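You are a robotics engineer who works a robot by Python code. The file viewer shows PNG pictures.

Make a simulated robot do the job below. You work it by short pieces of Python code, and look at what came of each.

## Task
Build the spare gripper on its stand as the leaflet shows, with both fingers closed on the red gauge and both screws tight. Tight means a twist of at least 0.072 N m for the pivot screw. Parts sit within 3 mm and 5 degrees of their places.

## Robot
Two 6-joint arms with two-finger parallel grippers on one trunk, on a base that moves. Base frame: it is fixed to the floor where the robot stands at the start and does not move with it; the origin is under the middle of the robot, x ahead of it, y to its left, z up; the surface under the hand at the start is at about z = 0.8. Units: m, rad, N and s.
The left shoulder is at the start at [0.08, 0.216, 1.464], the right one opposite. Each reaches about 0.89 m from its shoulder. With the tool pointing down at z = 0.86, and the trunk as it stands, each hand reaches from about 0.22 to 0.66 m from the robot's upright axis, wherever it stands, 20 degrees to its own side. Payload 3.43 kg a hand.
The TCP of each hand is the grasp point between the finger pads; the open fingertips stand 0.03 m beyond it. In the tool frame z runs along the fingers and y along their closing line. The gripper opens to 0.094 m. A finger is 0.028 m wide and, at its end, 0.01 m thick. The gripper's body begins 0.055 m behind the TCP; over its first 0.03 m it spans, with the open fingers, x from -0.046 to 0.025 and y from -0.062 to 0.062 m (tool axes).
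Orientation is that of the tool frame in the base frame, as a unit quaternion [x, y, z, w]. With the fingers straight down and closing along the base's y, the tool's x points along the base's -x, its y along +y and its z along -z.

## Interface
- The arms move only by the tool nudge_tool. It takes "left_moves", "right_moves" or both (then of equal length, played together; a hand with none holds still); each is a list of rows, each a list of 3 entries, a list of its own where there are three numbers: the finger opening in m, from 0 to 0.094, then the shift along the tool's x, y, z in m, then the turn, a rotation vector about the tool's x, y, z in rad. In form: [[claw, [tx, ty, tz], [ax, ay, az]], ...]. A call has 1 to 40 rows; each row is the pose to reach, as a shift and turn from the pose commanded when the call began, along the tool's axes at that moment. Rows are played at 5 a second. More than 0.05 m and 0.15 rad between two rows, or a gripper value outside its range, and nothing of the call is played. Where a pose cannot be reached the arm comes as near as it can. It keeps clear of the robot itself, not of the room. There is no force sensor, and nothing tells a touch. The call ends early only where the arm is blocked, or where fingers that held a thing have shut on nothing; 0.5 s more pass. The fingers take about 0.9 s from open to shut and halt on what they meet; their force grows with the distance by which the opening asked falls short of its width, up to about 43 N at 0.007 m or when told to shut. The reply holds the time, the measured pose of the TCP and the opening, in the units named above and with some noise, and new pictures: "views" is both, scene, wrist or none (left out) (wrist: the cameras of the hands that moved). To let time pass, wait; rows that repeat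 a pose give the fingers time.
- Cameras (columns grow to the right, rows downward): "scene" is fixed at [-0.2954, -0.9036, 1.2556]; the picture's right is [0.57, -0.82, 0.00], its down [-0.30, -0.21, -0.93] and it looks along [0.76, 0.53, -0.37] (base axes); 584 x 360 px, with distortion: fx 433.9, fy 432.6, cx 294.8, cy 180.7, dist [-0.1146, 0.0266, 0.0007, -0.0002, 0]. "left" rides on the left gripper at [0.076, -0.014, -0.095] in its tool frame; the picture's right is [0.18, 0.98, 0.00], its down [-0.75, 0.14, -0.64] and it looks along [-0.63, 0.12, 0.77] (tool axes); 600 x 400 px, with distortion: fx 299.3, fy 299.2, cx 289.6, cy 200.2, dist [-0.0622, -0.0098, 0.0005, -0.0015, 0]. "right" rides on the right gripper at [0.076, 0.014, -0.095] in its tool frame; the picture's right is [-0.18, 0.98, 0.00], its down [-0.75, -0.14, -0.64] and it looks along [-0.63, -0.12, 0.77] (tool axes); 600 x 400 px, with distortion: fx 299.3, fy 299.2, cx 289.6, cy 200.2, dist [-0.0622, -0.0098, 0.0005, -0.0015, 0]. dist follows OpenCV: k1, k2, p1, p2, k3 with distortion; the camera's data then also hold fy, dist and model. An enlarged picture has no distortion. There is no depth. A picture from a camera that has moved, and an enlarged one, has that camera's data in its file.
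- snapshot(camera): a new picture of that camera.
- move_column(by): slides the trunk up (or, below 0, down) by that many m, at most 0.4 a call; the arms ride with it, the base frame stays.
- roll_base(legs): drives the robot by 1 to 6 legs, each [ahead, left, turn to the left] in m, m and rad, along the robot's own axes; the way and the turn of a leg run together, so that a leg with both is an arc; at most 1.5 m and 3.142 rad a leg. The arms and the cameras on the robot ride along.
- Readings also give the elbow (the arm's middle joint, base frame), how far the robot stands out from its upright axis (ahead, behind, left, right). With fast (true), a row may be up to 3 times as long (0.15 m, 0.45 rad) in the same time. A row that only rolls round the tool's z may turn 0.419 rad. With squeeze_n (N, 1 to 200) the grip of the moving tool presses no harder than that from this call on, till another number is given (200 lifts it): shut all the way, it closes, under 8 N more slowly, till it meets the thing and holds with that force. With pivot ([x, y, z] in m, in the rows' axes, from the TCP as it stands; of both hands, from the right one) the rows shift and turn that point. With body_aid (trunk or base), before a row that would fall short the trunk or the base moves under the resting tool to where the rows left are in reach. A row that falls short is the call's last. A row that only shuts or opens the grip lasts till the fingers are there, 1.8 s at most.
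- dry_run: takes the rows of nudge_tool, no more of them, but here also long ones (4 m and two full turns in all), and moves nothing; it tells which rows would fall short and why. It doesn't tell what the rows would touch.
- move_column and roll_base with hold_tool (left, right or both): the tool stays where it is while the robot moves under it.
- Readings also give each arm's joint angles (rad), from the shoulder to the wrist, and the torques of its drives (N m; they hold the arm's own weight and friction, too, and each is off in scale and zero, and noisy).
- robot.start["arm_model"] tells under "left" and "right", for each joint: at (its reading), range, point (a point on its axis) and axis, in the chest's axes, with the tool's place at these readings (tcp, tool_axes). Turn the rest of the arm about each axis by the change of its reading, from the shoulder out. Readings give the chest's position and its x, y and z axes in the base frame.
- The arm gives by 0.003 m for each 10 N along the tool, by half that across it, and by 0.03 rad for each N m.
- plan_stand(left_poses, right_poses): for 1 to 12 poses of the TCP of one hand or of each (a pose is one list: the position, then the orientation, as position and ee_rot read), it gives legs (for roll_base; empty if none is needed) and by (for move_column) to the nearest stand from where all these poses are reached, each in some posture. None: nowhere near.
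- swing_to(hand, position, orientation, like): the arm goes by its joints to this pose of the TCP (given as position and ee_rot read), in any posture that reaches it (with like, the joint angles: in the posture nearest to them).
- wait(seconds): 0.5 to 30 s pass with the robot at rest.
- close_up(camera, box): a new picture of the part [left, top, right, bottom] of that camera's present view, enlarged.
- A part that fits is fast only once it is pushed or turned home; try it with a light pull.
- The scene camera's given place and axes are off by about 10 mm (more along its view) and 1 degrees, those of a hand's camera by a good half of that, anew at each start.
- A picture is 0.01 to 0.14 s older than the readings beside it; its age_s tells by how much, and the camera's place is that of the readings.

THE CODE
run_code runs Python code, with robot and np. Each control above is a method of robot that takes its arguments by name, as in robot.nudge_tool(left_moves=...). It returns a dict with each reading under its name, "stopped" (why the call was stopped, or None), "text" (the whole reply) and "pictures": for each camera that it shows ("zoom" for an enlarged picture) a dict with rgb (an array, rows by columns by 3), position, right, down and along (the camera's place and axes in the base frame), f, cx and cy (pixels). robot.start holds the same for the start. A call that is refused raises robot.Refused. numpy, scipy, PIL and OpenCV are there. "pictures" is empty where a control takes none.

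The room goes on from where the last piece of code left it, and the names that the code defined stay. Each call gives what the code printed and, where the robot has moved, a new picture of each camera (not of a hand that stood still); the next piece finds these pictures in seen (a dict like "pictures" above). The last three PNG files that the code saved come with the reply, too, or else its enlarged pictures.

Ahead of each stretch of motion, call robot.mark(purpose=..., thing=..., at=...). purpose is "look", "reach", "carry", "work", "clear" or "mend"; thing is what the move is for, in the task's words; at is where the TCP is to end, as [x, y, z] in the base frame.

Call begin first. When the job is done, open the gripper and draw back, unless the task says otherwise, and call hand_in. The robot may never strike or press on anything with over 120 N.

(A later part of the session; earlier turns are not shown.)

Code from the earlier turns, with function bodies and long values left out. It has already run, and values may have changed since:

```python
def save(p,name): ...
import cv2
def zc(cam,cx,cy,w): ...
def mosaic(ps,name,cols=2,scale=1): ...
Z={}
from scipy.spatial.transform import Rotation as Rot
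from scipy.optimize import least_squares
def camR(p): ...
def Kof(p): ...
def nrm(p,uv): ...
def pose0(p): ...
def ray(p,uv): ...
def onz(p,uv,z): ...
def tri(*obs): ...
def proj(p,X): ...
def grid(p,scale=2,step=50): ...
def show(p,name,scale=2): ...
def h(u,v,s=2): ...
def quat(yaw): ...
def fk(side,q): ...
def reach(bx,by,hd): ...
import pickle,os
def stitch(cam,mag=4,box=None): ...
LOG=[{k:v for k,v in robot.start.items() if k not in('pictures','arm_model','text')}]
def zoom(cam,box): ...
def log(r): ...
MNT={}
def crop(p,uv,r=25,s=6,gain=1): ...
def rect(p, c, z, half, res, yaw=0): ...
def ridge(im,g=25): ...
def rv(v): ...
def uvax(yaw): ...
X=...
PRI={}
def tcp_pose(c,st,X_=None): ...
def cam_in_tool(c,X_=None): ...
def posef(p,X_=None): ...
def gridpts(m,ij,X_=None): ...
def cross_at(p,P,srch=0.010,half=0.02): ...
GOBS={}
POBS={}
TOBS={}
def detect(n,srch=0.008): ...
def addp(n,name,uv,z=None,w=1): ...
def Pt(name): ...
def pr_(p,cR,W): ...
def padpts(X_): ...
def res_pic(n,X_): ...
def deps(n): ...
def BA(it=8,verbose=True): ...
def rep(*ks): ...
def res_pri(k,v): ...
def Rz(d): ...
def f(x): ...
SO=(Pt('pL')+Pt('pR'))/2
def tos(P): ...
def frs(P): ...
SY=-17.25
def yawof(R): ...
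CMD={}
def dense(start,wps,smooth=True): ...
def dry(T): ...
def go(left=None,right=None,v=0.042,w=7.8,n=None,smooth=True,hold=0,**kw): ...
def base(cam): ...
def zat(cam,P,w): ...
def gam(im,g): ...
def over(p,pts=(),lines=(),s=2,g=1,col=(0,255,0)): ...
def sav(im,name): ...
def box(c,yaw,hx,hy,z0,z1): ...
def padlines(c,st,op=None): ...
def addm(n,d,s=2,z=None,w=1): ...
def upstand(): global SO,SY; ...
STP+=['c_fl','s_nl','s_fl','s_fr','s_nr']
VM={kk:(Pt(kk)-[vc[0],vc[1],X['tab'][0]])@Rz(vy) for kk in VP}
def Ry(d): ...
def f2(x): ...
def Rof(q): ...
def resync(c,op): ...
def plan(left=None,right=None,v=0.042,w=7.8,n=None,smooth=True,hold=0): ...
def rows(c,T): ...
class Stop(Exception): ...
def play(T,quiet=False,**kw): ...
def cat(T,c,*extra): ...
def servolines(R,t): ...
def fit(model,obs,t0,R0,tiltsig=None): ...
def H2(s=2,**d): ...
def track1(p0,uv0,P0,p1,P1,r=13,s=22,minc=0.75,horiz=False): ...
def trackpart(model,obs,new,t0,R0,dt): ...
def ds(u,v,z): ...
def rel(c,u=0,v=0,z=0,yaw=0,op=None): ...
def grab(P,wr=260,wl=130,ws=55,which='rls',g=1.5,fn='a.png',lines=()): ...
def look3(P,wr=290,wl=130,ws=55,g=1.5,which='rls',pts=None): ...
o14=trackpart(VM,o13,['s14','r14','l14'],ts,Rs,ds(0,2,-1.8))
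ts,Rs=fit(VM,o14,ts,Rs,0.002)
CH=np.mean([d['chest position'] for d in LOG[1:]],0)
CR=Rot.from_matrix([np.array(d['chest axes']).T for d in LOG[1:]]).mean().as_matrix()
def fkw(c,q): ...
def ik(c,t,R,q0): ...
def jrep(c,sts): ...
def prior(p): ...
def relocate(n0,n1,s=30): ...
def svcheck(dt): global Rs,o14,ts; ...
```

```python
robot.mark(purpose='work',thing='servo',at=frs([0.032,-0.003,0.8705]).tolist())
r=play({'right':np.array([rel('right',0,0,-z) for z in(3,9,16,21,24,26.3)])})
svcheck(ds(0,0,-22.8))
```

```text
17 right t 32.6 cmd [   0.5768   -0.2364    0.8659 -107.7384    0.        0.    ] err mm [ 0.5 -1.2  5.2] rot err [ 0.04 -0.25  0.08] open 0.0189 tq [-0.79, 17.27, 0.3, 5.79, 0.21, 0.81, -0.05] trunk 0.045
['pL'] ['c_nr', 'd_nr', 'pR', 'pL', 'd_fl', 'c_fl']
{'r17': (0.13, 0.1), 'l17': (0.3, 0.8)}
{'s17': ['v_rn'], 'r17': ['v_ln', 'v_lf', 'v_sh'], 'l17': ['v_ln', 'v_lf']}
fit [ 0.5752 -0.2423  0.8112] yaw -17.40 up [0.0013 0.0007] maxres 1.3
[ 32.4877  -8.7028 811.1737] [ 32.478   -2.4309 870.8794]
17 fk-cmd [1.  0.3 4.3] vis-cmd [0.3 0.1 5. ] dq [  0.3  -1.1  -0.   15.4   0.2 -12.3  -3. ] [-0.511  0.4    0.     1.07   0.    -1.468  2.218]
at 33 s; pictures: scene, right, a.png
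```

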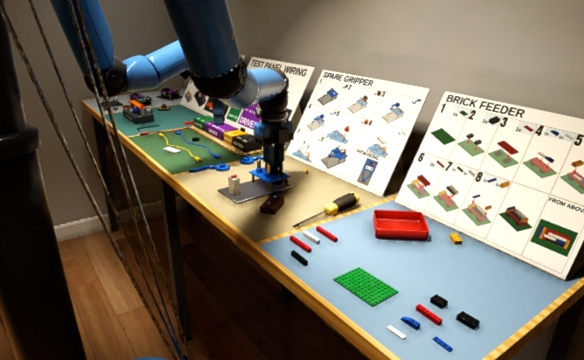

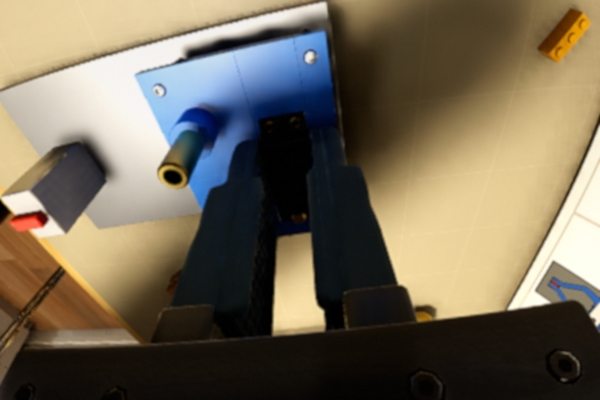

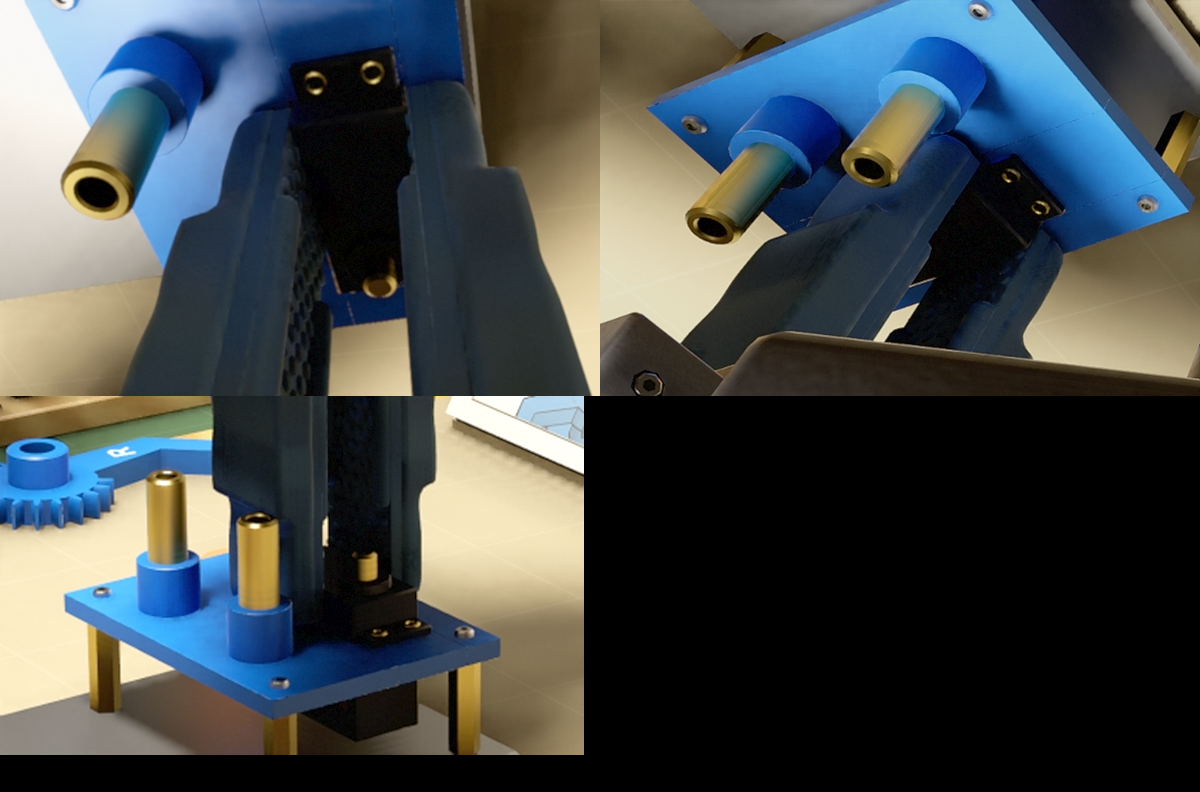

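```python
r=play({'right':np.array([rel('right',0,0,z) for z in(3,5.6)])})
o14['s17']=H2(1,v_rn=(379,633-396),v_rf=(413,624-396))
svcheck(ds(0,0,0.8))
```

```text
18 right t 33.4 cmd [   0.5768   -0.2364    0.8715 -107.7384    0.        0.    ] err mm [-0.3  0.5  1.3] rot err [ 0.07 -0.09  0.08] open 0.0189 tq [-0.37, 20.88, -0.2, 9.02, 0.03, 0.32, 0.03] trunk 0.045
['pL'] ['c_nr', 'd_nr', 'pR', 'pL', 'd_fl', 'c_fl']
{'r18': (0.07, 0.1), 'l18': (0.14, 0.5)}
{'s18': ['v_rn', 'v_rf'], 'r18': ['v_ln', 'v_lf', 'v_sh'], 'l18': ['v_ln', 'v_lf']}
fit [ 0.5754 -0.2425  0.8121] yaw -17.30 up [0.0019 0.0006] maxres 2.1
[ 32.6886  -8.8416 812.051 ] [ 32.8132  -2.2575 872.2742]
18 fk-cmd [ 0.1 -0.1  1.1] vis-cmd [0.7 0.1 0.8] dq [ 0.3 -2.6 -0.   7.5  0.2 -1.8 -3. ] [-0.511  0.394  0.     1.087  0.    -1.478  2.218]
at 33 s; pictures: scene, a.png
```

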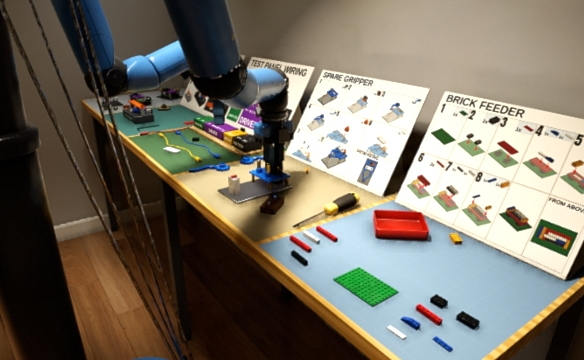

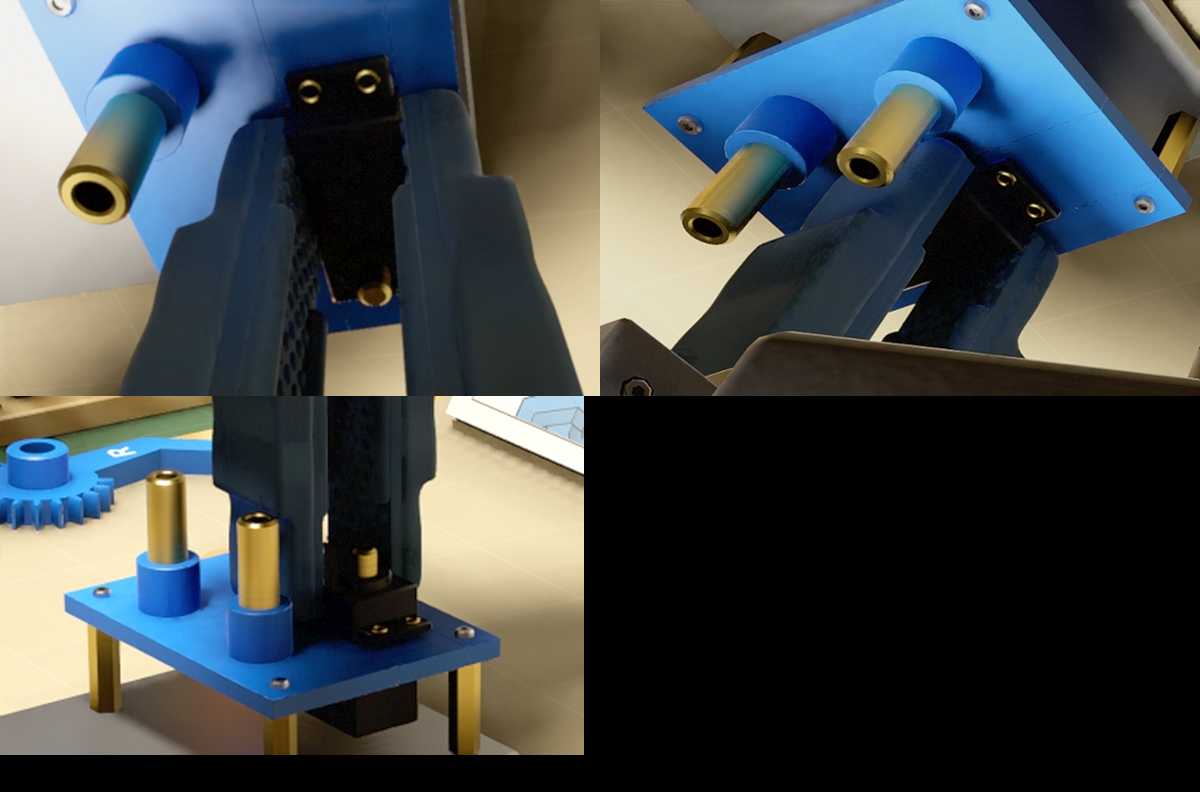

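```python
r=play({'right':np.array([rel('right',-0.3,-0.1,-z) for z in(2.5,5.5,8.5,10.4)])})
svcheck(ds(0,0,-0.9));os.replace('a.png','b.png')
r=play({'right':np.array([rel('right',0,0,z) for z in(4,8,10)])})
svcheck(ds(0,0,0.5))
```

```text
19 right t 34.4 cmd [   0.5765   -0.2364    0.8611 -107.7384    0.        0.    ] err mm [0.6 0.7 9.2] rot err [-0.02 -0.16  0.08] open 0.0189 tq [0.98, 13.51, -0.24, 2.75, -0.23, 1.27, -0.04] trunk 0.045
['pL'] ['c_nr', 'd_nr', 'pR', 'pL', 'd_fl', 'c_fl']
{'r19': (0.22, 0.3), 'l19': (0.12, 0.6)}
{'s19': ['v_rn', 'v_rf'], 'r19': ['v_ln', 'v_lf', 'v_sh'], 'l19': ['v_ln', 'v_lf']}
fit [ 0.5754 -0.2424  0.811 ] yaw -17.34 up [0.0017 0.0005] maxres 1.1
[ 32.5529  -8.8184 810.9636] [ 32.5493  -2.4714 870.7567]
19 fk-cmd [2.2 0.  8.3] vis-cmd [0.8 0.  9.7] dq [  1.5  -1.3   0.   28.8   0.2 -25.5  -4.2] [-0.51   0.403  0.     1.063  0.    -1.464  2.217]
20 right t 35.4 cmd [   0.5765   -0.2364    0.8711 -107.7384    0.        0.    ] err mm [-0.1 -0.8  1. ] rot err [ 0.14 -0.19  0.08] open 0.0189 tq [-0.6, 19.75, -0.08, 8.76, -0.12, 0.2, 0.04] trunk 0.045
['pL'] ['c_nr', 'd_nr', 'pR', 'pL', 'd_fl', 'c_fl']
{'r20': (0.05, 0.1), 'l20': (0.09, 0.6)}
{'s20': ['v_rn', 'v_rf'], 'r20': ['v_ln', 'v_lf', 'v_sh'], 'l20': ['v_ln', 'v_lf']}
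fit [ 0.5754 -0.2425  0.8125] yaw -17.34 up [0.0012 0.0001] maxres 1.2
[ 32.5828  -8.8228 812.5492] [ 32.5408  -2.5306 872.3448]
20 fk-cmd [ 0.4 -0.1  1.6] vis-cmd [ 0.8 -0.   1.2] dq [ 1.5 -2.9  0.   9.6  2.2 -2.7 -3.2] [-0.51   0.393  0.     1.089  0.002 -1.478  2.218]
at 35 s; pictures: scene, b.png, a.png
```

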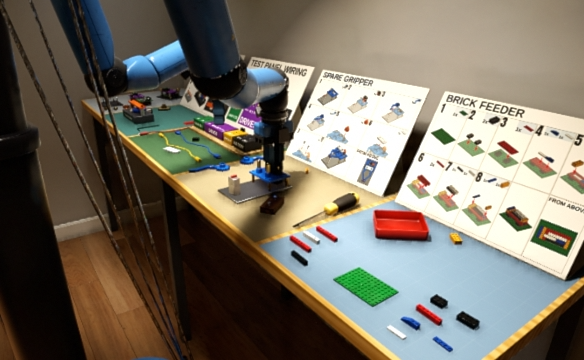

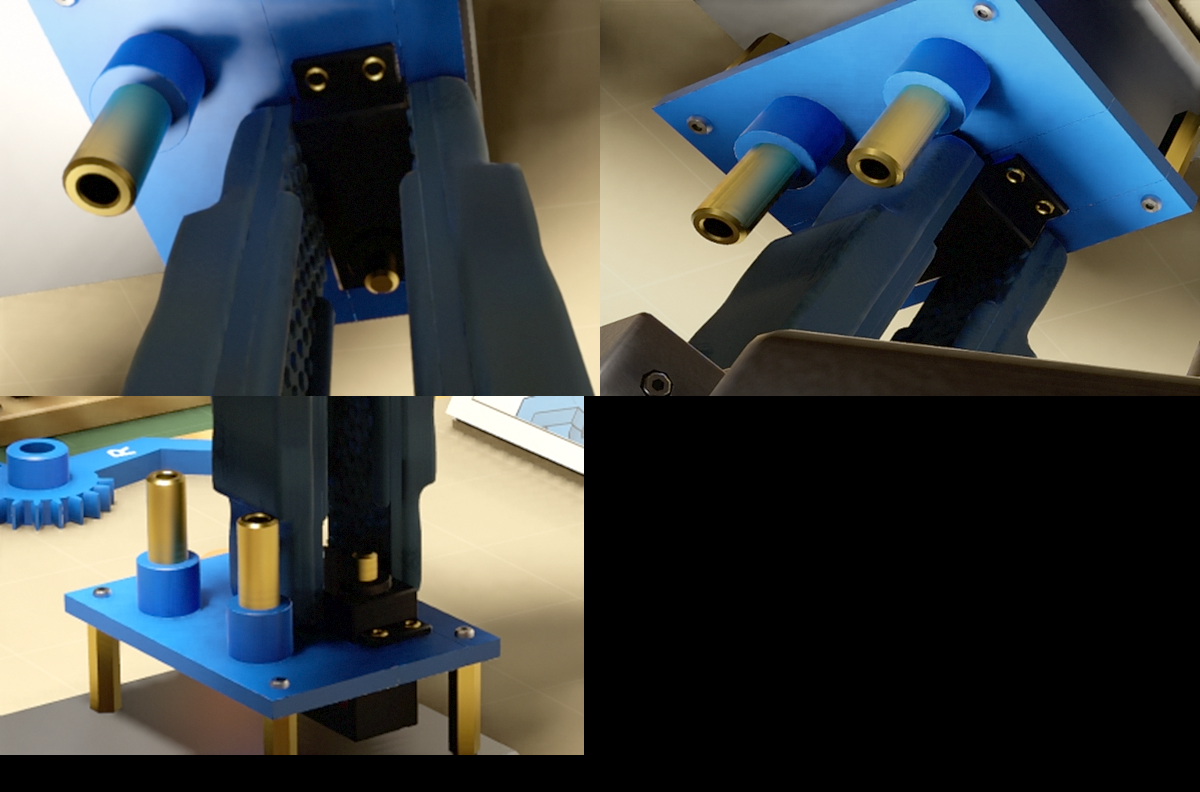

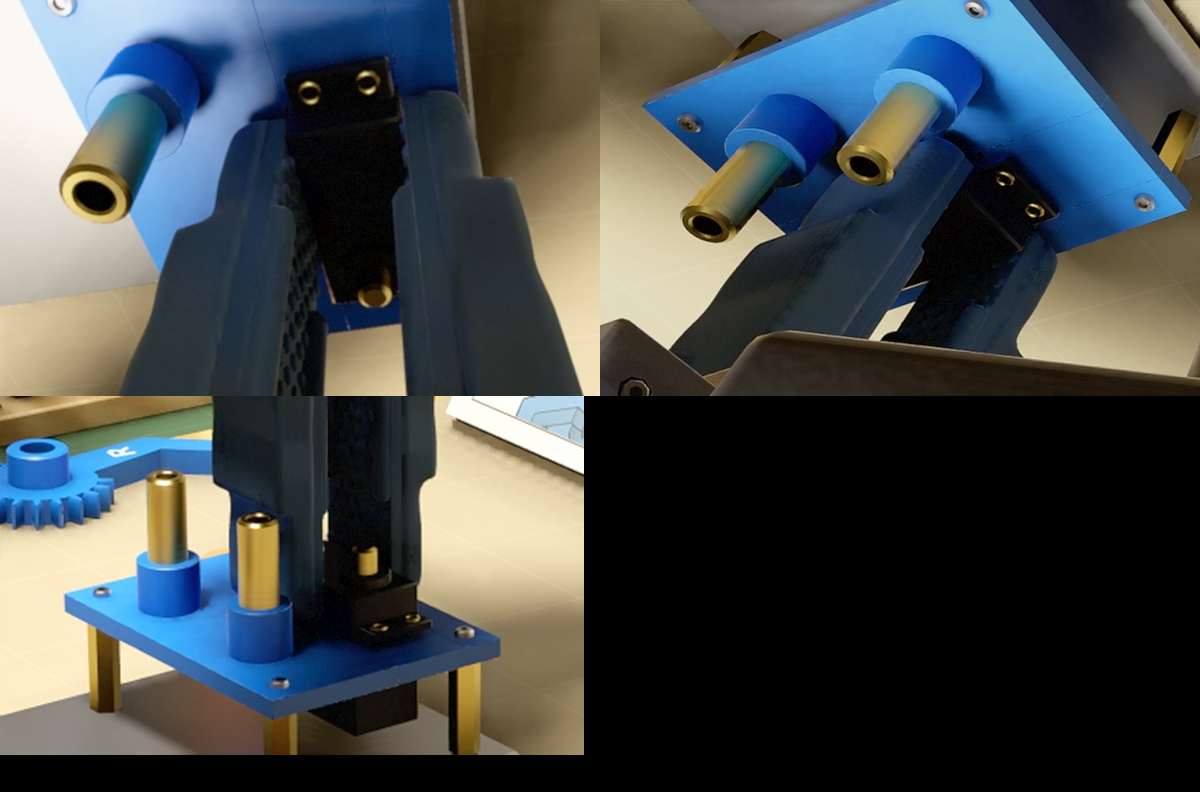

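```python
r=play({'right':np.array([rel('right',u,0,z) for u,z in((0,4),(0,12),(0,19),(0,22),(0,19),(0,12),(-.2,4),(-.3,-1),(-.4,-4.5),(-.4,-7.5))])})
svcheck(ds(0,0,-1.5));os.replace('a.png','x.txt')
r=play({'right':np.array([rel('right',0,0,z) for z in(3.5,6.3,8.3)])},squeeze_n=1.5)
svcheck(ds(0,0,1))
```

```text
21 right t 37.5 cmd [   0.5761   -0.2363    0.8636 -107.7384    0.        0.    ] err mm [-0.1  0.1  7.3] rot err [-0.05 -0.32  0.08] open 0.0189 tq [-0.2, 14.48, -0.18, 4.25, 0.26, 0.85, -0.02] trunk 0.045
['pL'] ['c_nr', 'd_nr', 'pR', 'pL', 'd_fl', 'c_fl']
{'r21': (0.15, 0.2), 'l21': (0.2, 0.7)}
{'s21': ['v_rn', 'v_rf'], 'r21': ['v_ln', 'v_lf', 'v_sh'], 'l21': ['v_ln', 'v_lf']}
fit [ 0.5748 -0.2428  0.811 ] yaw -17.26 up [0.0006 0.0004] maxres 1.7
[ 31.9779  -9.4143 810.9532] [ 31.9313  -2.9886 870.8491]
21 fk-cmd [ 1.7 -0.4  6.2] vis-cmd [ 0.5 -0.4  7.2] dq [  2.   -2.9  -0.   24.4   0.2 -17.5  -3.7] [-0.51   0.398  0.     1.072  0.    -1.466  2.218]
22 right t 38.9 cmd [   0.5761   -0.2363    0.8719 -107.7384    0.        0.    ] err mm [-0.8  0.6  0.3] rot err [-0.02 -0.16  0.08] open 0.0196 tq [-0.18, 20.69, 0.34, 9.2, 0.07, -0.16, -0.12] trunk 0.045
['pL'] ['c_nr', 'd_nr', 'pR', 'pL', 'd_fl', 'c_fl']
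{'r22': (0.07, 0.1), 'l22': (0.19, 0.5)}
{'s22': ['v_rn', 'v_rf'], 'r22': ['v_ln', 'v_lf', 'v_sh'], 'l22': ['v_ln', 'v_lf']}
fit [ 0.5749 -0.2422  0.8133] yaw -17.24 up [-0.0004 -0.0002] maxres 2.3
[ 31.8891  -8.7658 813.3127] [ 31.762   -2.5847 872.8487]
22 fk-cmd [-0.   0.1  1.4] vis-cmd [0.5 0.  0.9] dq [-1.  -3.1 -0.   9.3 -1.8 -3.2 -1.7] [-0.513  0.391  0.     1.094 -0.002 -1.482  2.22 ]
at 39 s; pictures: scene, a.png
```

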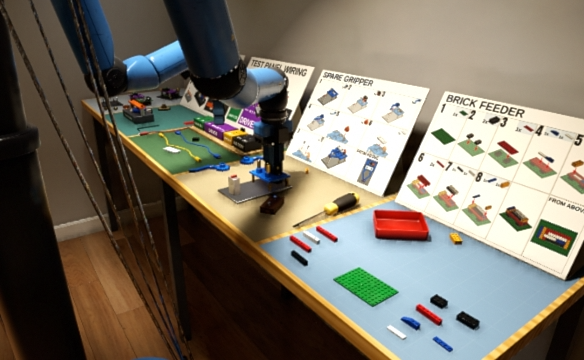

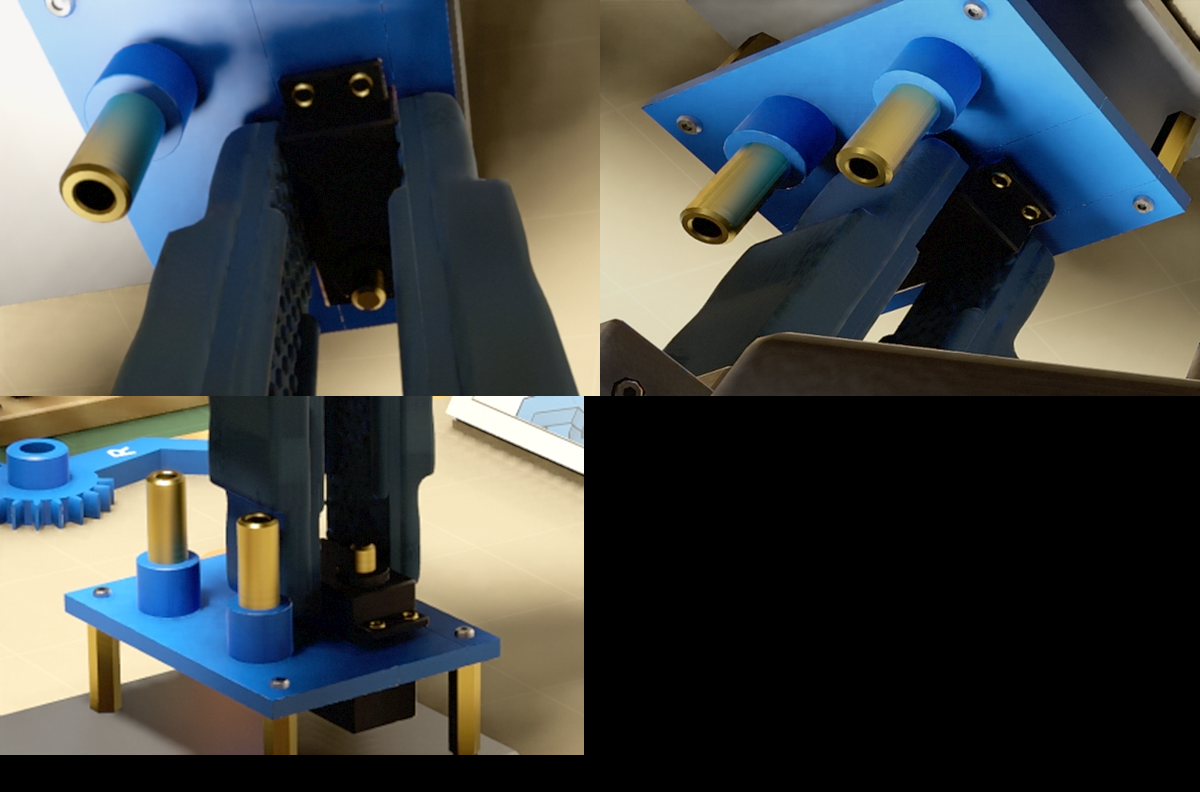

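```python
robot.mark(purpose='clear',thing='servo',at=frs([0.032,-0.003,0.925]).tolist())
r=play({'right':np.array([rel('right',0,0,-1.6),rel('right',0,0,-2.8),rel('right',0,0,-2.8,op=0.025),rel('right',0,0,4,op=0.025),rel('right',0,0,20,op=0.025),rel('right',1,-4,42,op=0.025),rel('right',1,-14,56,5,op=0.025)])})
Lh=Pt('Lhub');robot.mark(purpose='reach',thing='left finger',at=[Lh[0],Lh[1],0.839])
r=go(right=[[*frs([0.03,-0.15,0.95]),-40,0.025],[*frs([0.03,-0.175,0.95]),42,0.025]],left=[[Lh[0],Lh[1]-0.002,0.862,-50,0.032]])
st=len(LOG)-1
Z['R24']=stitch('right',4,[0,0,600,300]);Z['L24']=stitch('left',4,[0,0,600,250]);print(detect('R24',0.004),detect('L24',0.004));BA(5,verbose=['R24','L24'])
Z['l24']=zat('left',Lh,200);sav(over(Z['l24'],pts=[Pt('Lhub')],g=1.3),'b.png')
Z['r24']=zat('right',frs([-0.025,0,0.855]),270);sav(over(Z['r24'],pts=[Pt(k) for k in STP],g=1.3),'a.png')
mosaic([rect(Z[n],Pt('Lhub')+ds(-40,12,0),0.8073,(0.075,0.04),0.0002,SY) for n in('L0','L2')]+[rect(Z[n],Pt('Rhub')+ds(40,0,0),0.8073,(0.075,0.04),0.0002,SY+180) for n in('L1',)],'c.png',3)
```

```text
23 right t 42.2 cmd [   0.5729   -0.2499    0.9279 -102.7384    0.025     0.    ] err mm [-1.6  2.1  1. ] rot err [-0.09 -0.07 -0.09] open 0.0253 tq [-1.36, 19.54, -0.57, 8.17, 0.0, 0.08, 0.01] trunk 0.045
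24 left t 46.7 cmd [  0.5888  -0.0375   0.862  -50.       0.032    0.    ] err mm [-0.9  2.3  1.3] rot err [-0.16  0.2   0.35] open 0.0313 tq [-0.31, 9.62, 0.66, 4.94, 0.03, -0.04, 0.0] trunk 0.045
24 right t 46.7 cmd [ 0.524  -0.4005  0.95   42.      0.025   0.    ] err mm [-0.   0.4  2.7] rot err [ 0.3  -0.13 -0.16] open 0.0253 tq [-1.02, 15.0, 0.28, 7.65, 0.01, -0.02, 0.03] trunk 0.045
{'tan': 12, 'blue': 5, 'green': 2} {'tan': 8, 'green': 3}
{'R24': (0.17, 0.5), 'L24': (0.35, 8.9)}
at 47 s; pictures: scene, right, left, b.png, a.png, c.png
```

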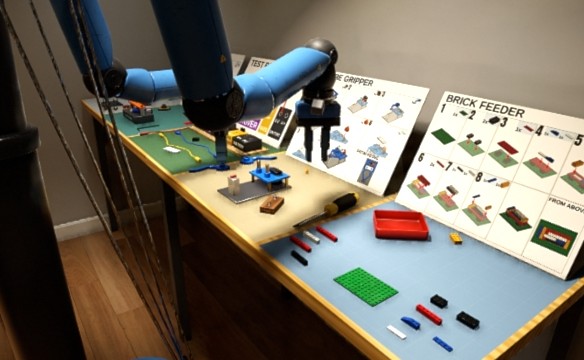

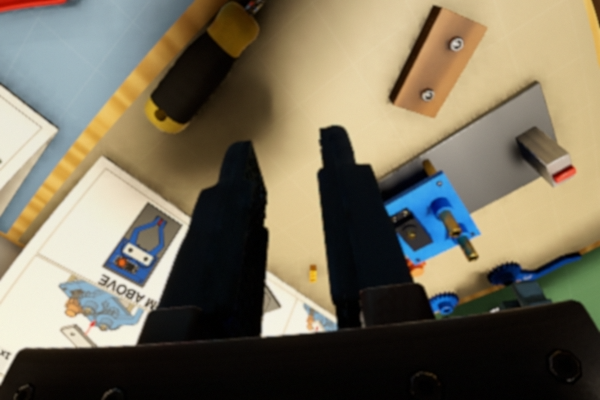

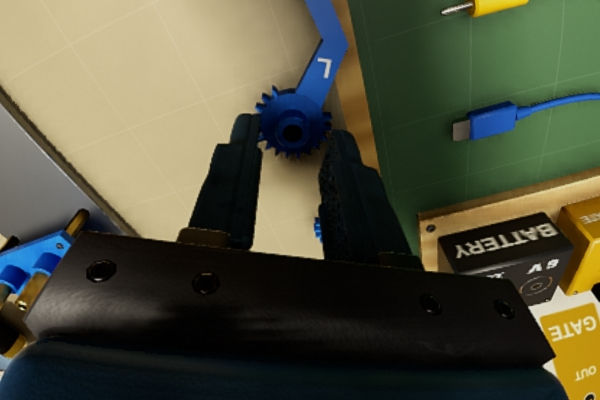

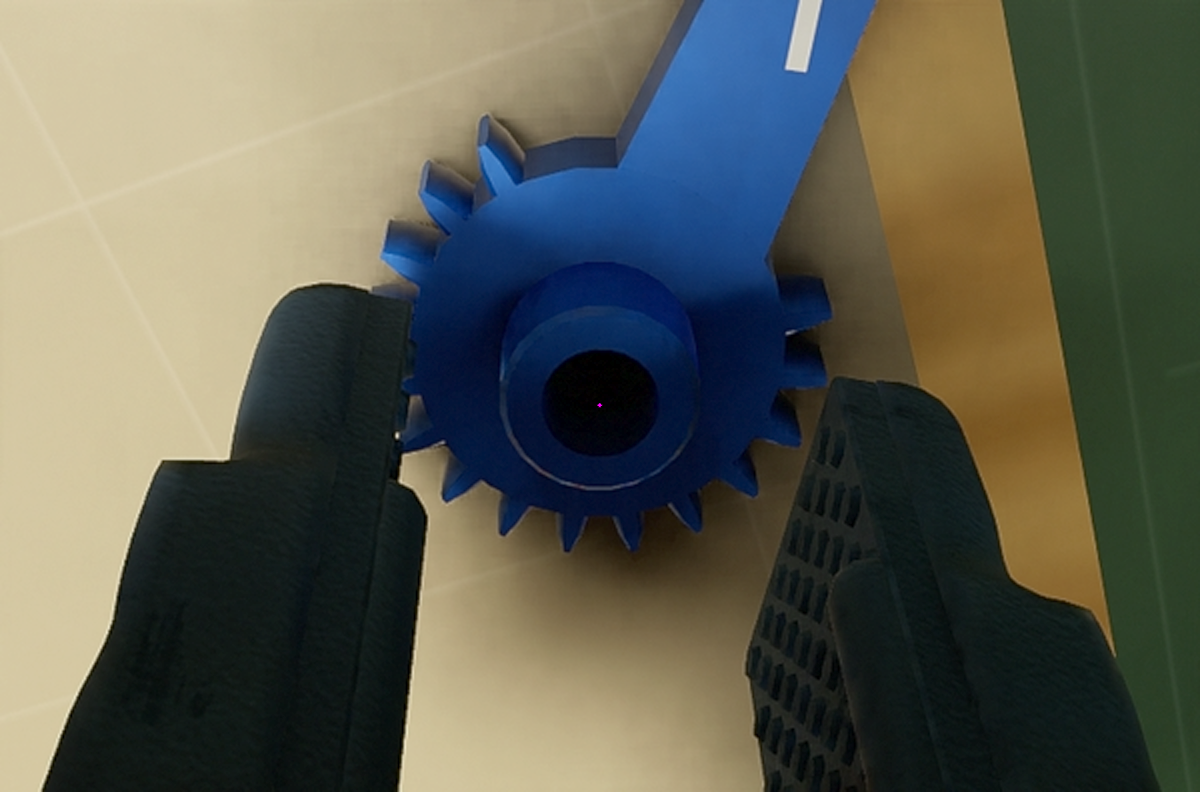

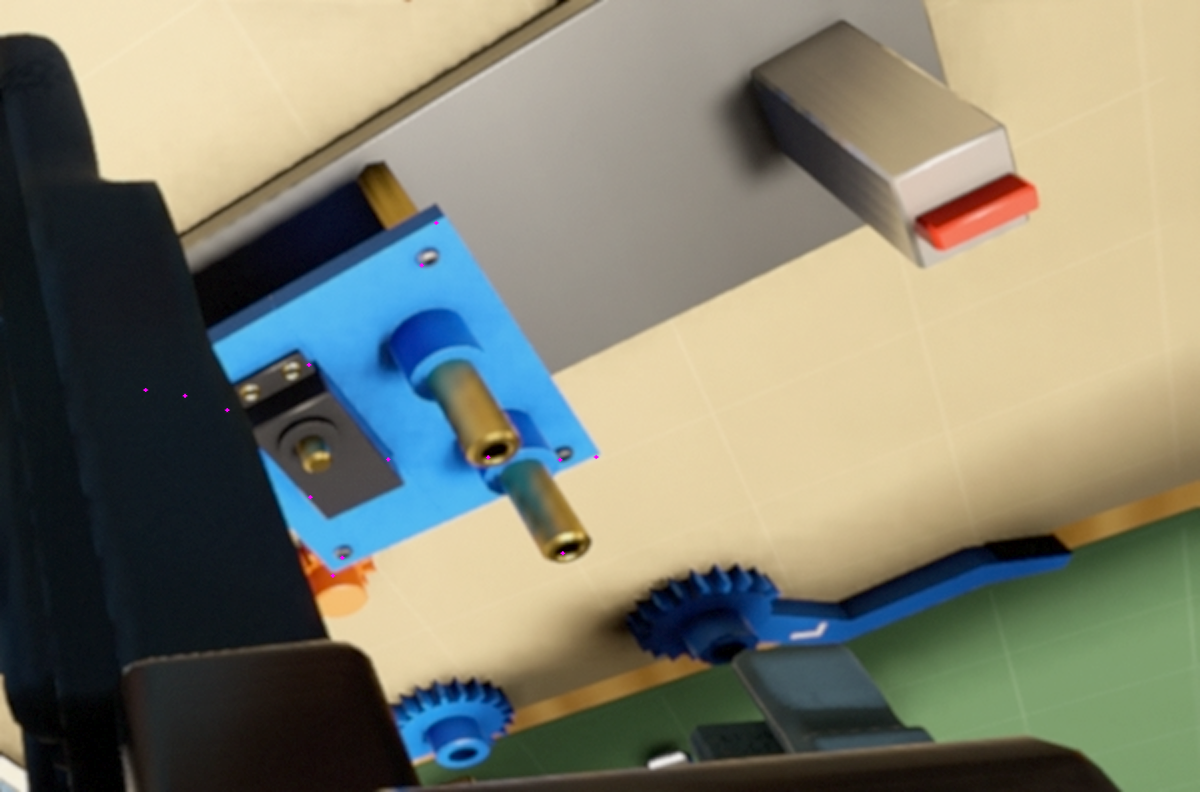

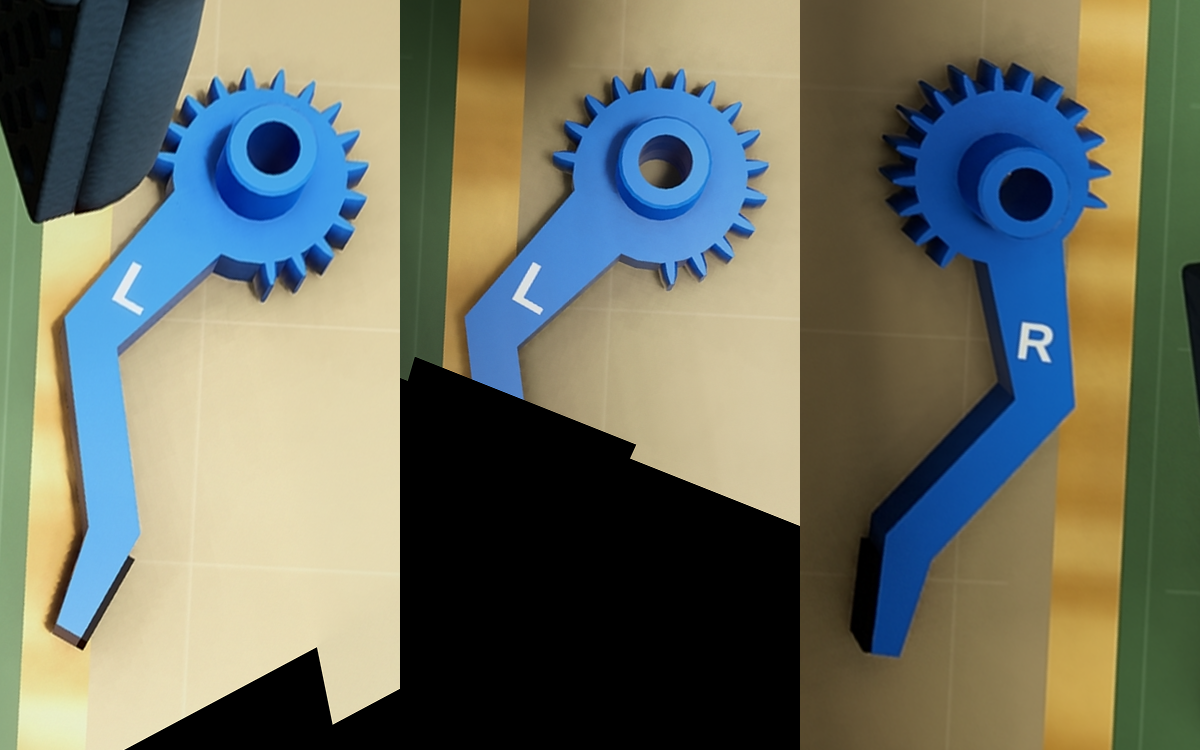

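```python
from scipy.ndimage import map_coordinates,gaussian_filter
def prune(n):
    p=Z[n];cR=posef(p);GOBS[n]={m:a[np.linalg.norm(pr_(p,cR,gridpts(m,a[:,:2]))-a[:,2:],axis=1)<2.5] for m,a in GOBS[n].items()};GOBS[n]={m:a for m,a in GOBS[n].items() if len(a)}
prune('L24')
addm('r24',dict(c_nr=(443,216),d_nr=(428,257),pR=(494,451),pL=(568,548),d_nl=(564,454),c_nl=(599,453),d_fl=(344,552)),w=0.6)
addm('l24',dict(Lhub=(600,403)))
BA(5,verbose=['R24','r24','L24','l24']);upstand();print(SY,SO,X['tab'],Pt('Lhub'),X['he_left'],X['he_right'])
def circ(c,r,z,a0=0,a1=360,n=48):
    a=np.radians(np.linspace(a0,a1,n));return np.c_[c[0]+r*np.cos(a),c[1]+r*np.sin(a),np.full(n,z)]
def resample(L,step=0.0008):
    L=np.asarray(L,float);s=np.r_[0,np.cumsum(np.linalg.norm(np.diff(L,axis=0),axis=1))];return L,s
def edges(p,P,T,srch=5,thr=4):
    a=proj(p,P);b=proj(p,P+1e-4*T)-a;nv=np.c_[-b[:,1],b[:,0]];nv/=np.linalg.norm(nv,axis=1)[:,None]+1e-12
    if 'sm' not in p: p['sm']=cv2.GaussianBlur(gam(p['rgb'],1.3).astype(np.float32),(0,0),0.8)
    s=np.arange(-srch-1,srch+1.01,0.5);Q=a[:,None]+s[None,:,None]*nv[:,None]
    I=cv2.remap(p['sm'],Q[...,0].astype(np.float32),Q[...,1].astype(np.float32),cv2.INTER_CUBIC,borderMode=cv2.BORDER_REPLICATE)
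    g=np.linalg.norm(I[:,2:]-I[:,:-2],axis=2);s=s[1:-1];j=g.argmax(1);ok=(j>0)&(j<len(s)-1)&(g.max(1)>thr);j=np.clip(j,1,len(s)-2);i=np.arange(len(j))
    d=s[j]+0.25*(g[i,j-1]-g[i,j+1])/(g[i,j-1]-2*g[i,j]+g[i,j+1]-1e-9);H,W=p['rgb'].shape[:2];ok&=(a[:,0]>3)&(a[:,0]<W-3)&(a[:,1]>3)&(a[:,1]<H-3)
    return a+d[:,None]*nv,nv,ok
def efit(fn,x0,srchs=(6,4,2.5,2),sig=None,quiet=False):
    # fn(x)->{picname:[polylines]}; samples at segment midpoints
    x=np.array(x0,float);x00=x.copy()
    def samp(x): return {n:(np.vstack([(L[1:]+L[:-1])/2 for L in Ls]),np.vstack([np.diff(L,axis=0) for L in Ls])) for n,Ls in fn(x).items()}
    for sr in srchs:
        E={n:edges(Z[n],P,T/np.linalg.norm(T,axis=1)[:,None],sr) for n,(P,T) in samp(x).items()}
        def fr(y): return np.concatenate([((proj(Z[n],P)-E[n][0])*E[n][1]).sum(1)[E[n][2]] for n,(P,T) in samp(y).items()]+([np.repeat((y-x00)/np.array(sig)*0.2,25)] if sig is not None else []))
        s=least_squares(fr,x,loss='cauchy',f_scale=max(0.5,sr/4));x=s.x
    if not quiet: print('efit',x.round(2),'n',{n:int(e[2].sum()) for n,e in E.items()},'med %.2f'%np.median(np.abs(s.fun)))
    return x
def seg(a,b,n=12,m=0.08): t=np.linspace(m,1-m,n)[:,None];return np.array(a)*(1-t)+np.array(b)*t
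def sil(p,c,r,z0,z1,n=12):
    C=posef(p)[0];d=np.array(c[:2])-C[:2];L=np.linalg.norm(d);d/=L;nn=np.array([-d[1],d[0]]);out=[]
    for s in(-1,1):
        q=np.array(c[:2])+r*(-d*r/L+s*nn*np.sqrt(1-(r/L)**2));out.append(seg([*q,z0],[*q,z1],n))
    return out
for v0 in(20,-20):
    efit(lambda x:{n:sil(Z[n],frs([x[0]/1e3,x[1]/1e3,0]),x[2]/1e3,0.853,0.870) for n in('s3_st','l2_st','r_stand')},[0,v0,5])
Lh=Pt('Lhub');zt=X['tab'][0]
efit(lambda x:{n:[circ(Lh[:2]+x[:2]/1e3,x[3]/1e3,zt+x[2]/1e3)] for n in('l24','l_L','L2','s_stand')},[0,0,18,5.2])
Z['s24']=zat('scene',frs([-0.045,0,0.855]),75)
mosaic([rect(Z['l_L'],Lh+Rz(SY-30.6)@[-0.04,0,0],zt+0.008,(0.065,0.03),0.000125,SY-30.6),rect(Z['L1'],Pt('Rhub')+Rz(SY+174)@[-0.04,0,0],zt+0.008,(0.065,0.03),0.000125,SY+174)],'a.png')
gl=box(frs([-0.088,0,0]),SY,0.009,0.0025,0.851,0.857)+box(frs([-0.088,0,0]),SY,0.009,0.012,0.806,0.850)+[circ(frs([0,v,0]),0.008,0.850) for v in(-.02,.02)]
mosaic([over(Z['s24'],lines=gl,s=1),over(Z['r24'],lines=gl,s=1)],'b.png')
print(tos(tri((Z['r24'],h(893,180)),(Z['s_stand'],h(388,340)))[0]),tos(tri((Z['r24'],h(1005,127)),(Z['s_stand'],h(311,358)))[0]))
```

```text
{'R24': (0.66, 1.7), 'r24': (3.2, 5.0), 'L24': (0.29, 1.2), 'l24': (0.27, 0.4)}
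-17.15334972766385 [ 0.5469 -0.2244  0.8727] [ 0.7993 -0.3496] [ 0.589  -0.0354  0.8172] [-0.0055 -0.002   0.0002 -0.011   0.0049 -0.0046] [-0.0092 -0.0011  0.0185  0.0045  0.0062  0.0053]
efit [ 0.2  19.88  4.9 ] n {'s3_st': 22, 'l2_st': 22, 'r_stand': 21} med 0.26
efit [  0.13 -20.17   4.91] n {'s3_st': 22, 'l2_st': 22, 'r_stand': 21} med 0.26
efit [ 0.08 -0.09 17.82  5.21] n {'l24': 47, 'l_L': 47, 'L2': 47, 's_stand': 47} med 0.19
[-0.0812 -0.0147  0.8512] [-0.0982 -0.0146  0.8516]
at 47 s; pictures: a.png, b.png
```

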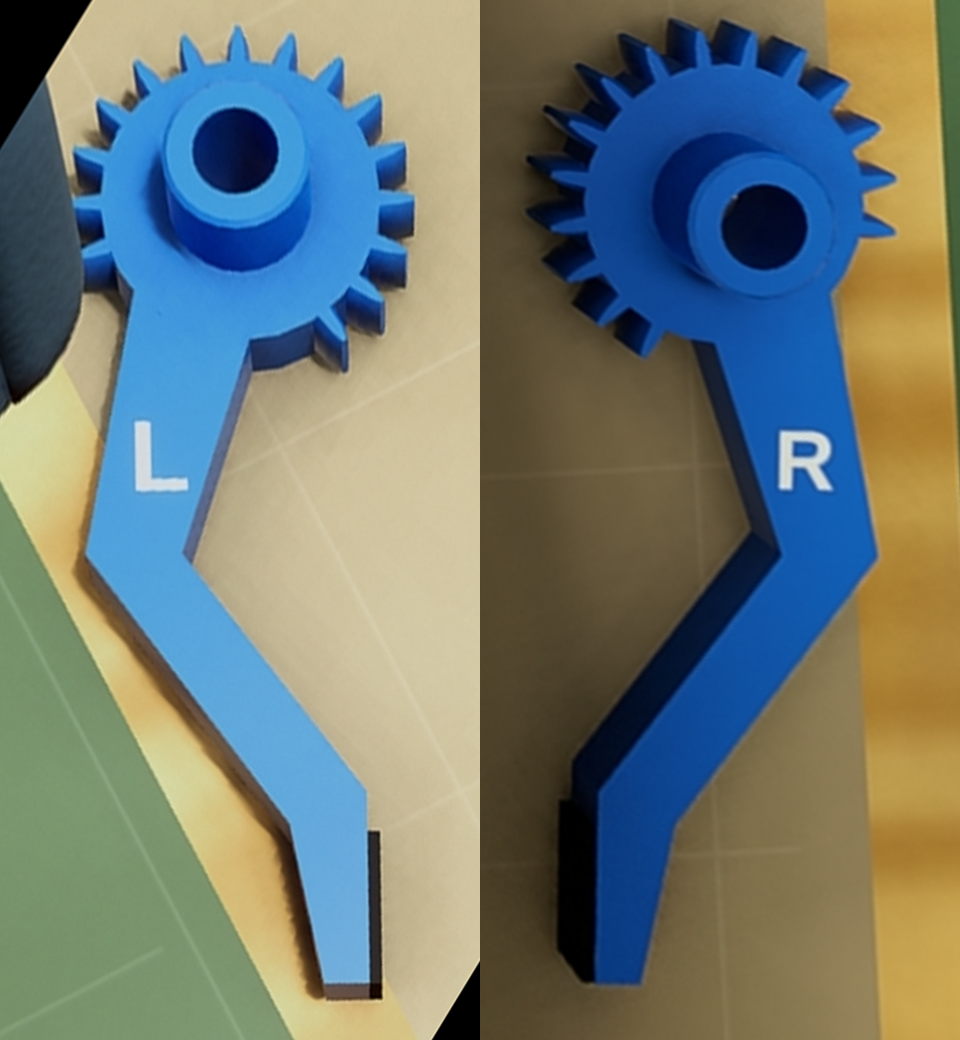

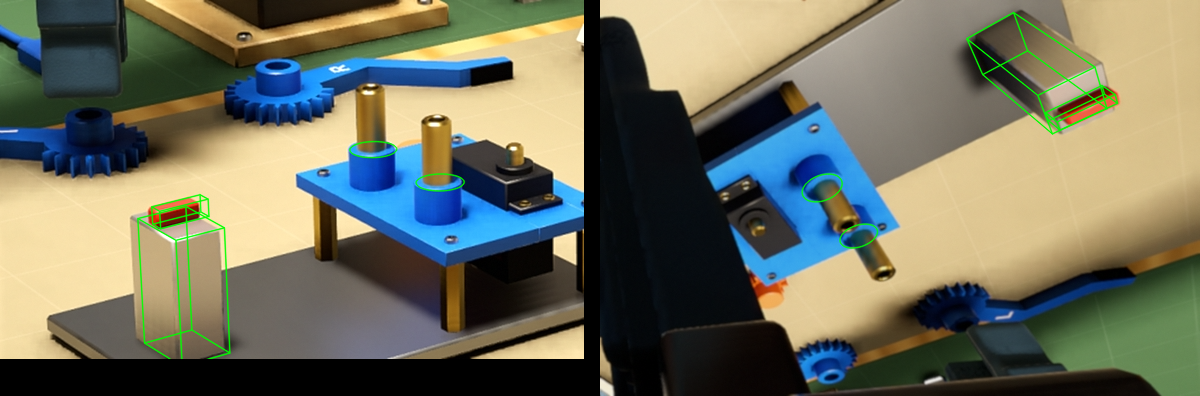

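```python
MS={k:np.array(v)/1000 for k,v in dict(d_nr=(-9,-41,1.4),d_nl=(-9,37,1.4),d_fl=(47,37,1.4),d_fr=(47,-41,1.4),pR=(0,-20,34.9),pL=(0,20,34.9),c_nr=(-16,-48,0),c_nl=(-16,44,0),c_fr=(53,-48,0),c_fl=(53,44,0)).items()}
EPO=[]
def newepoch(st):
    prev=X[('S',EPO[-1])].copy() if EPO else np.array([SO[0],SO[1],0.838,np.radians(SY)]);EPO.append(st);X[('S',st)]=prev
def epo(st):
    e=[s for s in EPO if s<=st];return e[-1] if e else None
def PX(k,st,X_):
    e=epo(st)
    if e is not None and k in MS: s=X_[('S',e)];c,sn=np.cos(s[3]),np.sin(s[3]);m=MS[k];return s[:3]+[c*m[0]-sn*m[1],sn*m[0]+c*m[1],m[2]]
    return X_[('P',k)]
def Pt(k,st=10**6): return PX(k,st,X).copy()
def res_pic(n,X_):
    p=Z[n];cR=posef(p,X_);out=[];sg=p['f']*(0.00025 if p['cam']=='scene' else 0.0006)
    for m,a in GOBS.get(n,{}).items(): out.append(((pr_(p,cR,gridpts(m,a[:,:2],X_))-a[:,2:])/sg).ravel())
    o=POBS.get(n,{})
    if o: out.append(((pr_(p,cR,np.array([PX(k,p['st'],X_) for k in o]))-np.array([v[0] for v in o.values()]))/sg*np.array([v[1] for v in o.values()])[:,None]).ravel())
    for (c,idx,uv,w) in TOBS.get(n,[]):
        t,R=tcp_pose(c,p['st'],X_); out.append(((pr_(p,cR,t+padpts(X_)[idx]@R.T)-uv)/sg*w).ravel())
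    return np.concatenate(out) if out else np.zeros(0)
_deps=deps
def deps(n):
    d=_deps(n);e=epo(Z[n]['st'])
    if e is not None and any(k in MS for k in POBS.get(n,{})): d={k for k in d if not(k[0]=='P' and k[1] in MS)}|{('S',e)}
    return d
_rp2=res_pri
def res_pri(k,v):
    if isinstance(k,tuple) and k[0]=='S': return np.array([(v[2]-0.8379)/0.0001,(v[0]-SO[0])/0.003,(v[1]-SO[1])/0.003,(v[3]-np.radians(SY))/0.02])
    return _rp2(k,v)
def upstand():
    global SY,SO
    s=X[('S',EPO[-1])];SY=np.degrees(s[3]);SO=np.array([s[0],s[1],s[2]+0.0349])
def relocate(n0,n1,s=30):
    got={}
    for k,(uv,w) in list(POBS[n0].items()):
        if k not in MS: continue
        P1=Pt(k,Z[n1]['st']);q=track1(Z[n0],uv,Pt(k,Z[n0]['st']),Z[n1],P1,s=s,horiz=True,minc=0.85,r=11)
        if q is not None: got[k]=(q,w,q-proj(Z[n1],P1)[0])
    if not got: return []
    m=np.median([g[2] for g in got.values()],0)
    for k,g in got.items():
        if np.linalg.norm(g[2]-m)<3.5: addp(n1,k,g[0],w=g[1])
    return list(POBS.get(n1,{})),m.round(1)
STP=list(MS);print(SO,SY);newepoch(23);print(relocate('s3_st','s24'));BA(6,verbose=['R24','r24','s24']);upstand();print(SO,SY)
def fpoly(sg):
    c=lambda x,y:np.array([(200-y)*0.000125,sg*(240-x)*0.000125,0.008])
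    return dict(o0=c(132,290),o1=c(87,552),o2=c(291,824),o3=c(323,983),i3=c(368,983),i2=c(368,792),i1=c(183,552),i0=c(249,341),p3=c(381,983),p2=c(381,830))
FP={'L':fpoly(1),'R':fpoly(-1)}
def fedges(k,names=('o0o1','o1o2','o2o3','i2i3','i1i2','i0i1','hole')):
    return [circ((0,0),0.0052,0.0179) if n=='hole' else seg(FP[k][n[:2]],FP[k][n[2:]]) for n in names]
def fteeth(k,z=0.0065):
    A=np.arange(-144,109,18) if k=='L' else np.arange(-99,136,18)
    return [np.array([[0.0175,-0.0016,z],[0.02,-0.001,z],[0.0215,-0.0004,z],[0.0215,0.0004,z],[0.02,0.001,z],[0.0175,0.0016,z]])@Rz(a).T for a in A]
def place(Ls,t,R): return [L@R.T+t for L in Ls]
zt=X['tab'][0]
xL=efit(lambda x:{n:place(fedges('L',e),[x[0]/1e3,x[1]/1e3,zt],Rz(x[2])) for n,e in(('l24',('o0o1','i0i1','hole')),('L24',('o0o1','i0i1','hole','o1o2','i1i2')))},[589,-35.4,SY-30.6])
xR=efit(lambda x:{n:place(fedges('R'),[x[0]/1e3,x[1]/1e3,zt],Rz(x[2])) for n in('L1',)},[*Pt('Rhub')[:2]*1000,SY+174],(3,2,2))
t,R=tcp_pose('left',24);print(t,t+0.03*R[:,2],yawof(R));jrep('left',[2,24])
mosaic([over(Z['l24'],lines=place(fedges('L')+fteeth('L'),[xL[0]/1e3,xL[1]/1e3,zt],Rz(xL[2]))+padlines('left',24),s=1),over(Z['s24'],lines=padlines('left',24)+[circ(frs([0,v,0]),0.008,0.850) for v in(-.02,.02)]+box(frs([-0.089,0,0]),SY,0.008,0.0025,0.851,0.8565),s=1)],'a.png')
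```

```text
[ 0.5469 -0.2244  0.8727] -17.15334972766385
(['d_nr', 'd_nl', 'pR', 'pL', 'c_nr', 'c_nl', 'c_fl'], array([-2.2,  1.7]))
{'R24': (0.18, 0.6), 'r24': (0.58, 1.8), 's24': (0.44, 1.9)}
[ 0.5454 -0.2246  0.8728] -17.52311689301123
efit [588.91 -35.36 -47.81] n {'l24': 61, 'L24': 80} med 0.23
efit [675.35 -56.12 156.78] n {'L1': 113} med 0.14
[ 0.5883 -0.0359  0.8631] [ 0.5882 -0.036   0.8331] -49.73286359282951
2 fk-cmd [0.5 2.3 1.8] vis-cmd [-0.3  2.4  0.8] dq [ 7.1  1.9  0.   3.3  2.7 -6.2 -1.2] [ 0.023  0.147  0.     1.749  0.003 -1.897 -0.719]
24 fk-cmd [0.  1.3 2. ] vis-cmd [-0.6  1.6  1.1] dq [ 4.5 -0.  -0.   6.3  2.7 -8.3  0.4] [ 0.017  0.136  0.     1.424  0.003 -1.562 -0.714]
at 47 s; pictures: a.png
```

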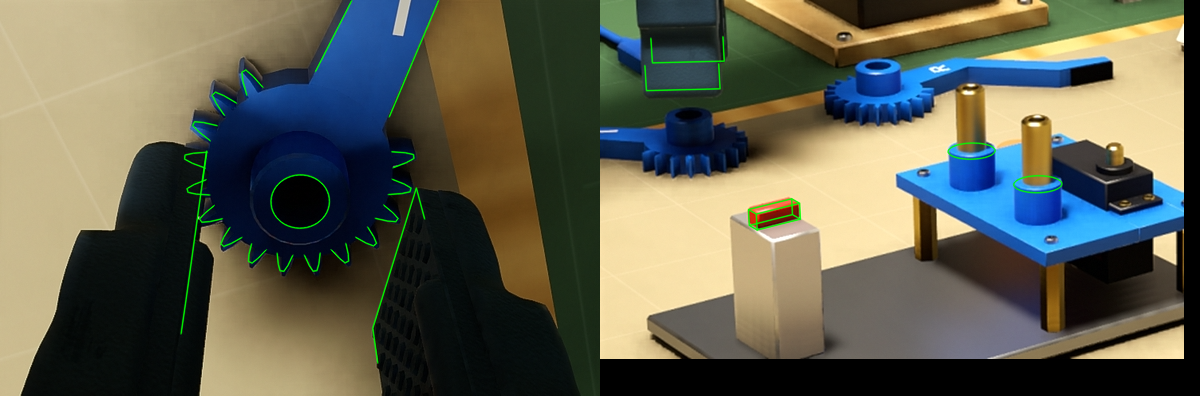

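```python
def tipnow(c):
    st=len(LOG)-1;prior(base(c));t,R=tcp_pose(c,st);return t+0.03*R[:,2]
tg=CMD['left'][:3]+np.array([xL[0]/1e3,xL[1]/1e3,zt+0.0090])-tipnow('left');print(tg)
robot.mark(purpose='reach',thing='left finger',at=tg.tolist())
r=play(cat(plan(left=[[*tg,-50,0.032]],n=3),'left',[*tg,-50,0]),squeeze_n=20)
Z['l25']=zc('left',300,115,300);Z['L25']=stitch('left',4,[0,0,600,250]);print(detect('L25',0.003));BA(4,verbose=['L25']);zt=X['tab'][0]
robot.mark(purpose='carry',thing='left finger',at=frs([0,0.02,0.889]).tolist())
r=go(left=[rel('left',0,0,8)],n=2)
Z['l26']=zc('left',300,115,300)
xL=efit(lambda x:{n:place(fedges('L',e),[x[0]/1e3,x[1]/1e3,zt],Rz(x[2])) for n,e in(('L25',('o0o1','i0i1','hole','o1o2','i1i2')),)},xL,(10,6,3,2))
mosaic([over(Z['l25'],lines=place(fedges('L')+fteeth('L'),[xL[0]/1e3,xL[1]/1e3,zt],Rz(xL[2])),s=1,g=1.4),gam(Z['l26']['rgb'],1.4)],'a.png')
t,R=tcp_pose('left',25);print(R.T@(np.array([xL[0]/1e3,xL[1]/1e3,zt])-t))
```

```text
[ 0.5896 -0.0369  0.8373]
25 left t 49.0 cmd [  0.5896  -0.0369   0.8373 -50.       0.       0.    ] err mm [-1.7  2.5  1.6] rot err [-0.01  0.26  0.35] open 0.0169 tq [-0.34, 9.57, 0.64, 4.16, -0.05, 0.09, 0.04] trunk 0.045
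{'tan': 5, 'green': 3}
{'L25': (0.22, 1.2)}
26 left t 49.8 cmd [  0.5896  -0.0369   0.8453 -50.       0.       0.    ] err mm [-1.3  2.3  1.2] rot err [0.04 0.36 0.35] open 0.0169 tq [-0.27, 10.06, 1.07, 4.89, 0.02, 0.1, -0.01] trunk 0.045
efit [588.78 -35.58 -47.78] n {'L25': 65} med 0.33
[-0.001   0.0002  0.0387]
at 50 s; pictures: scene, left, a.png
```

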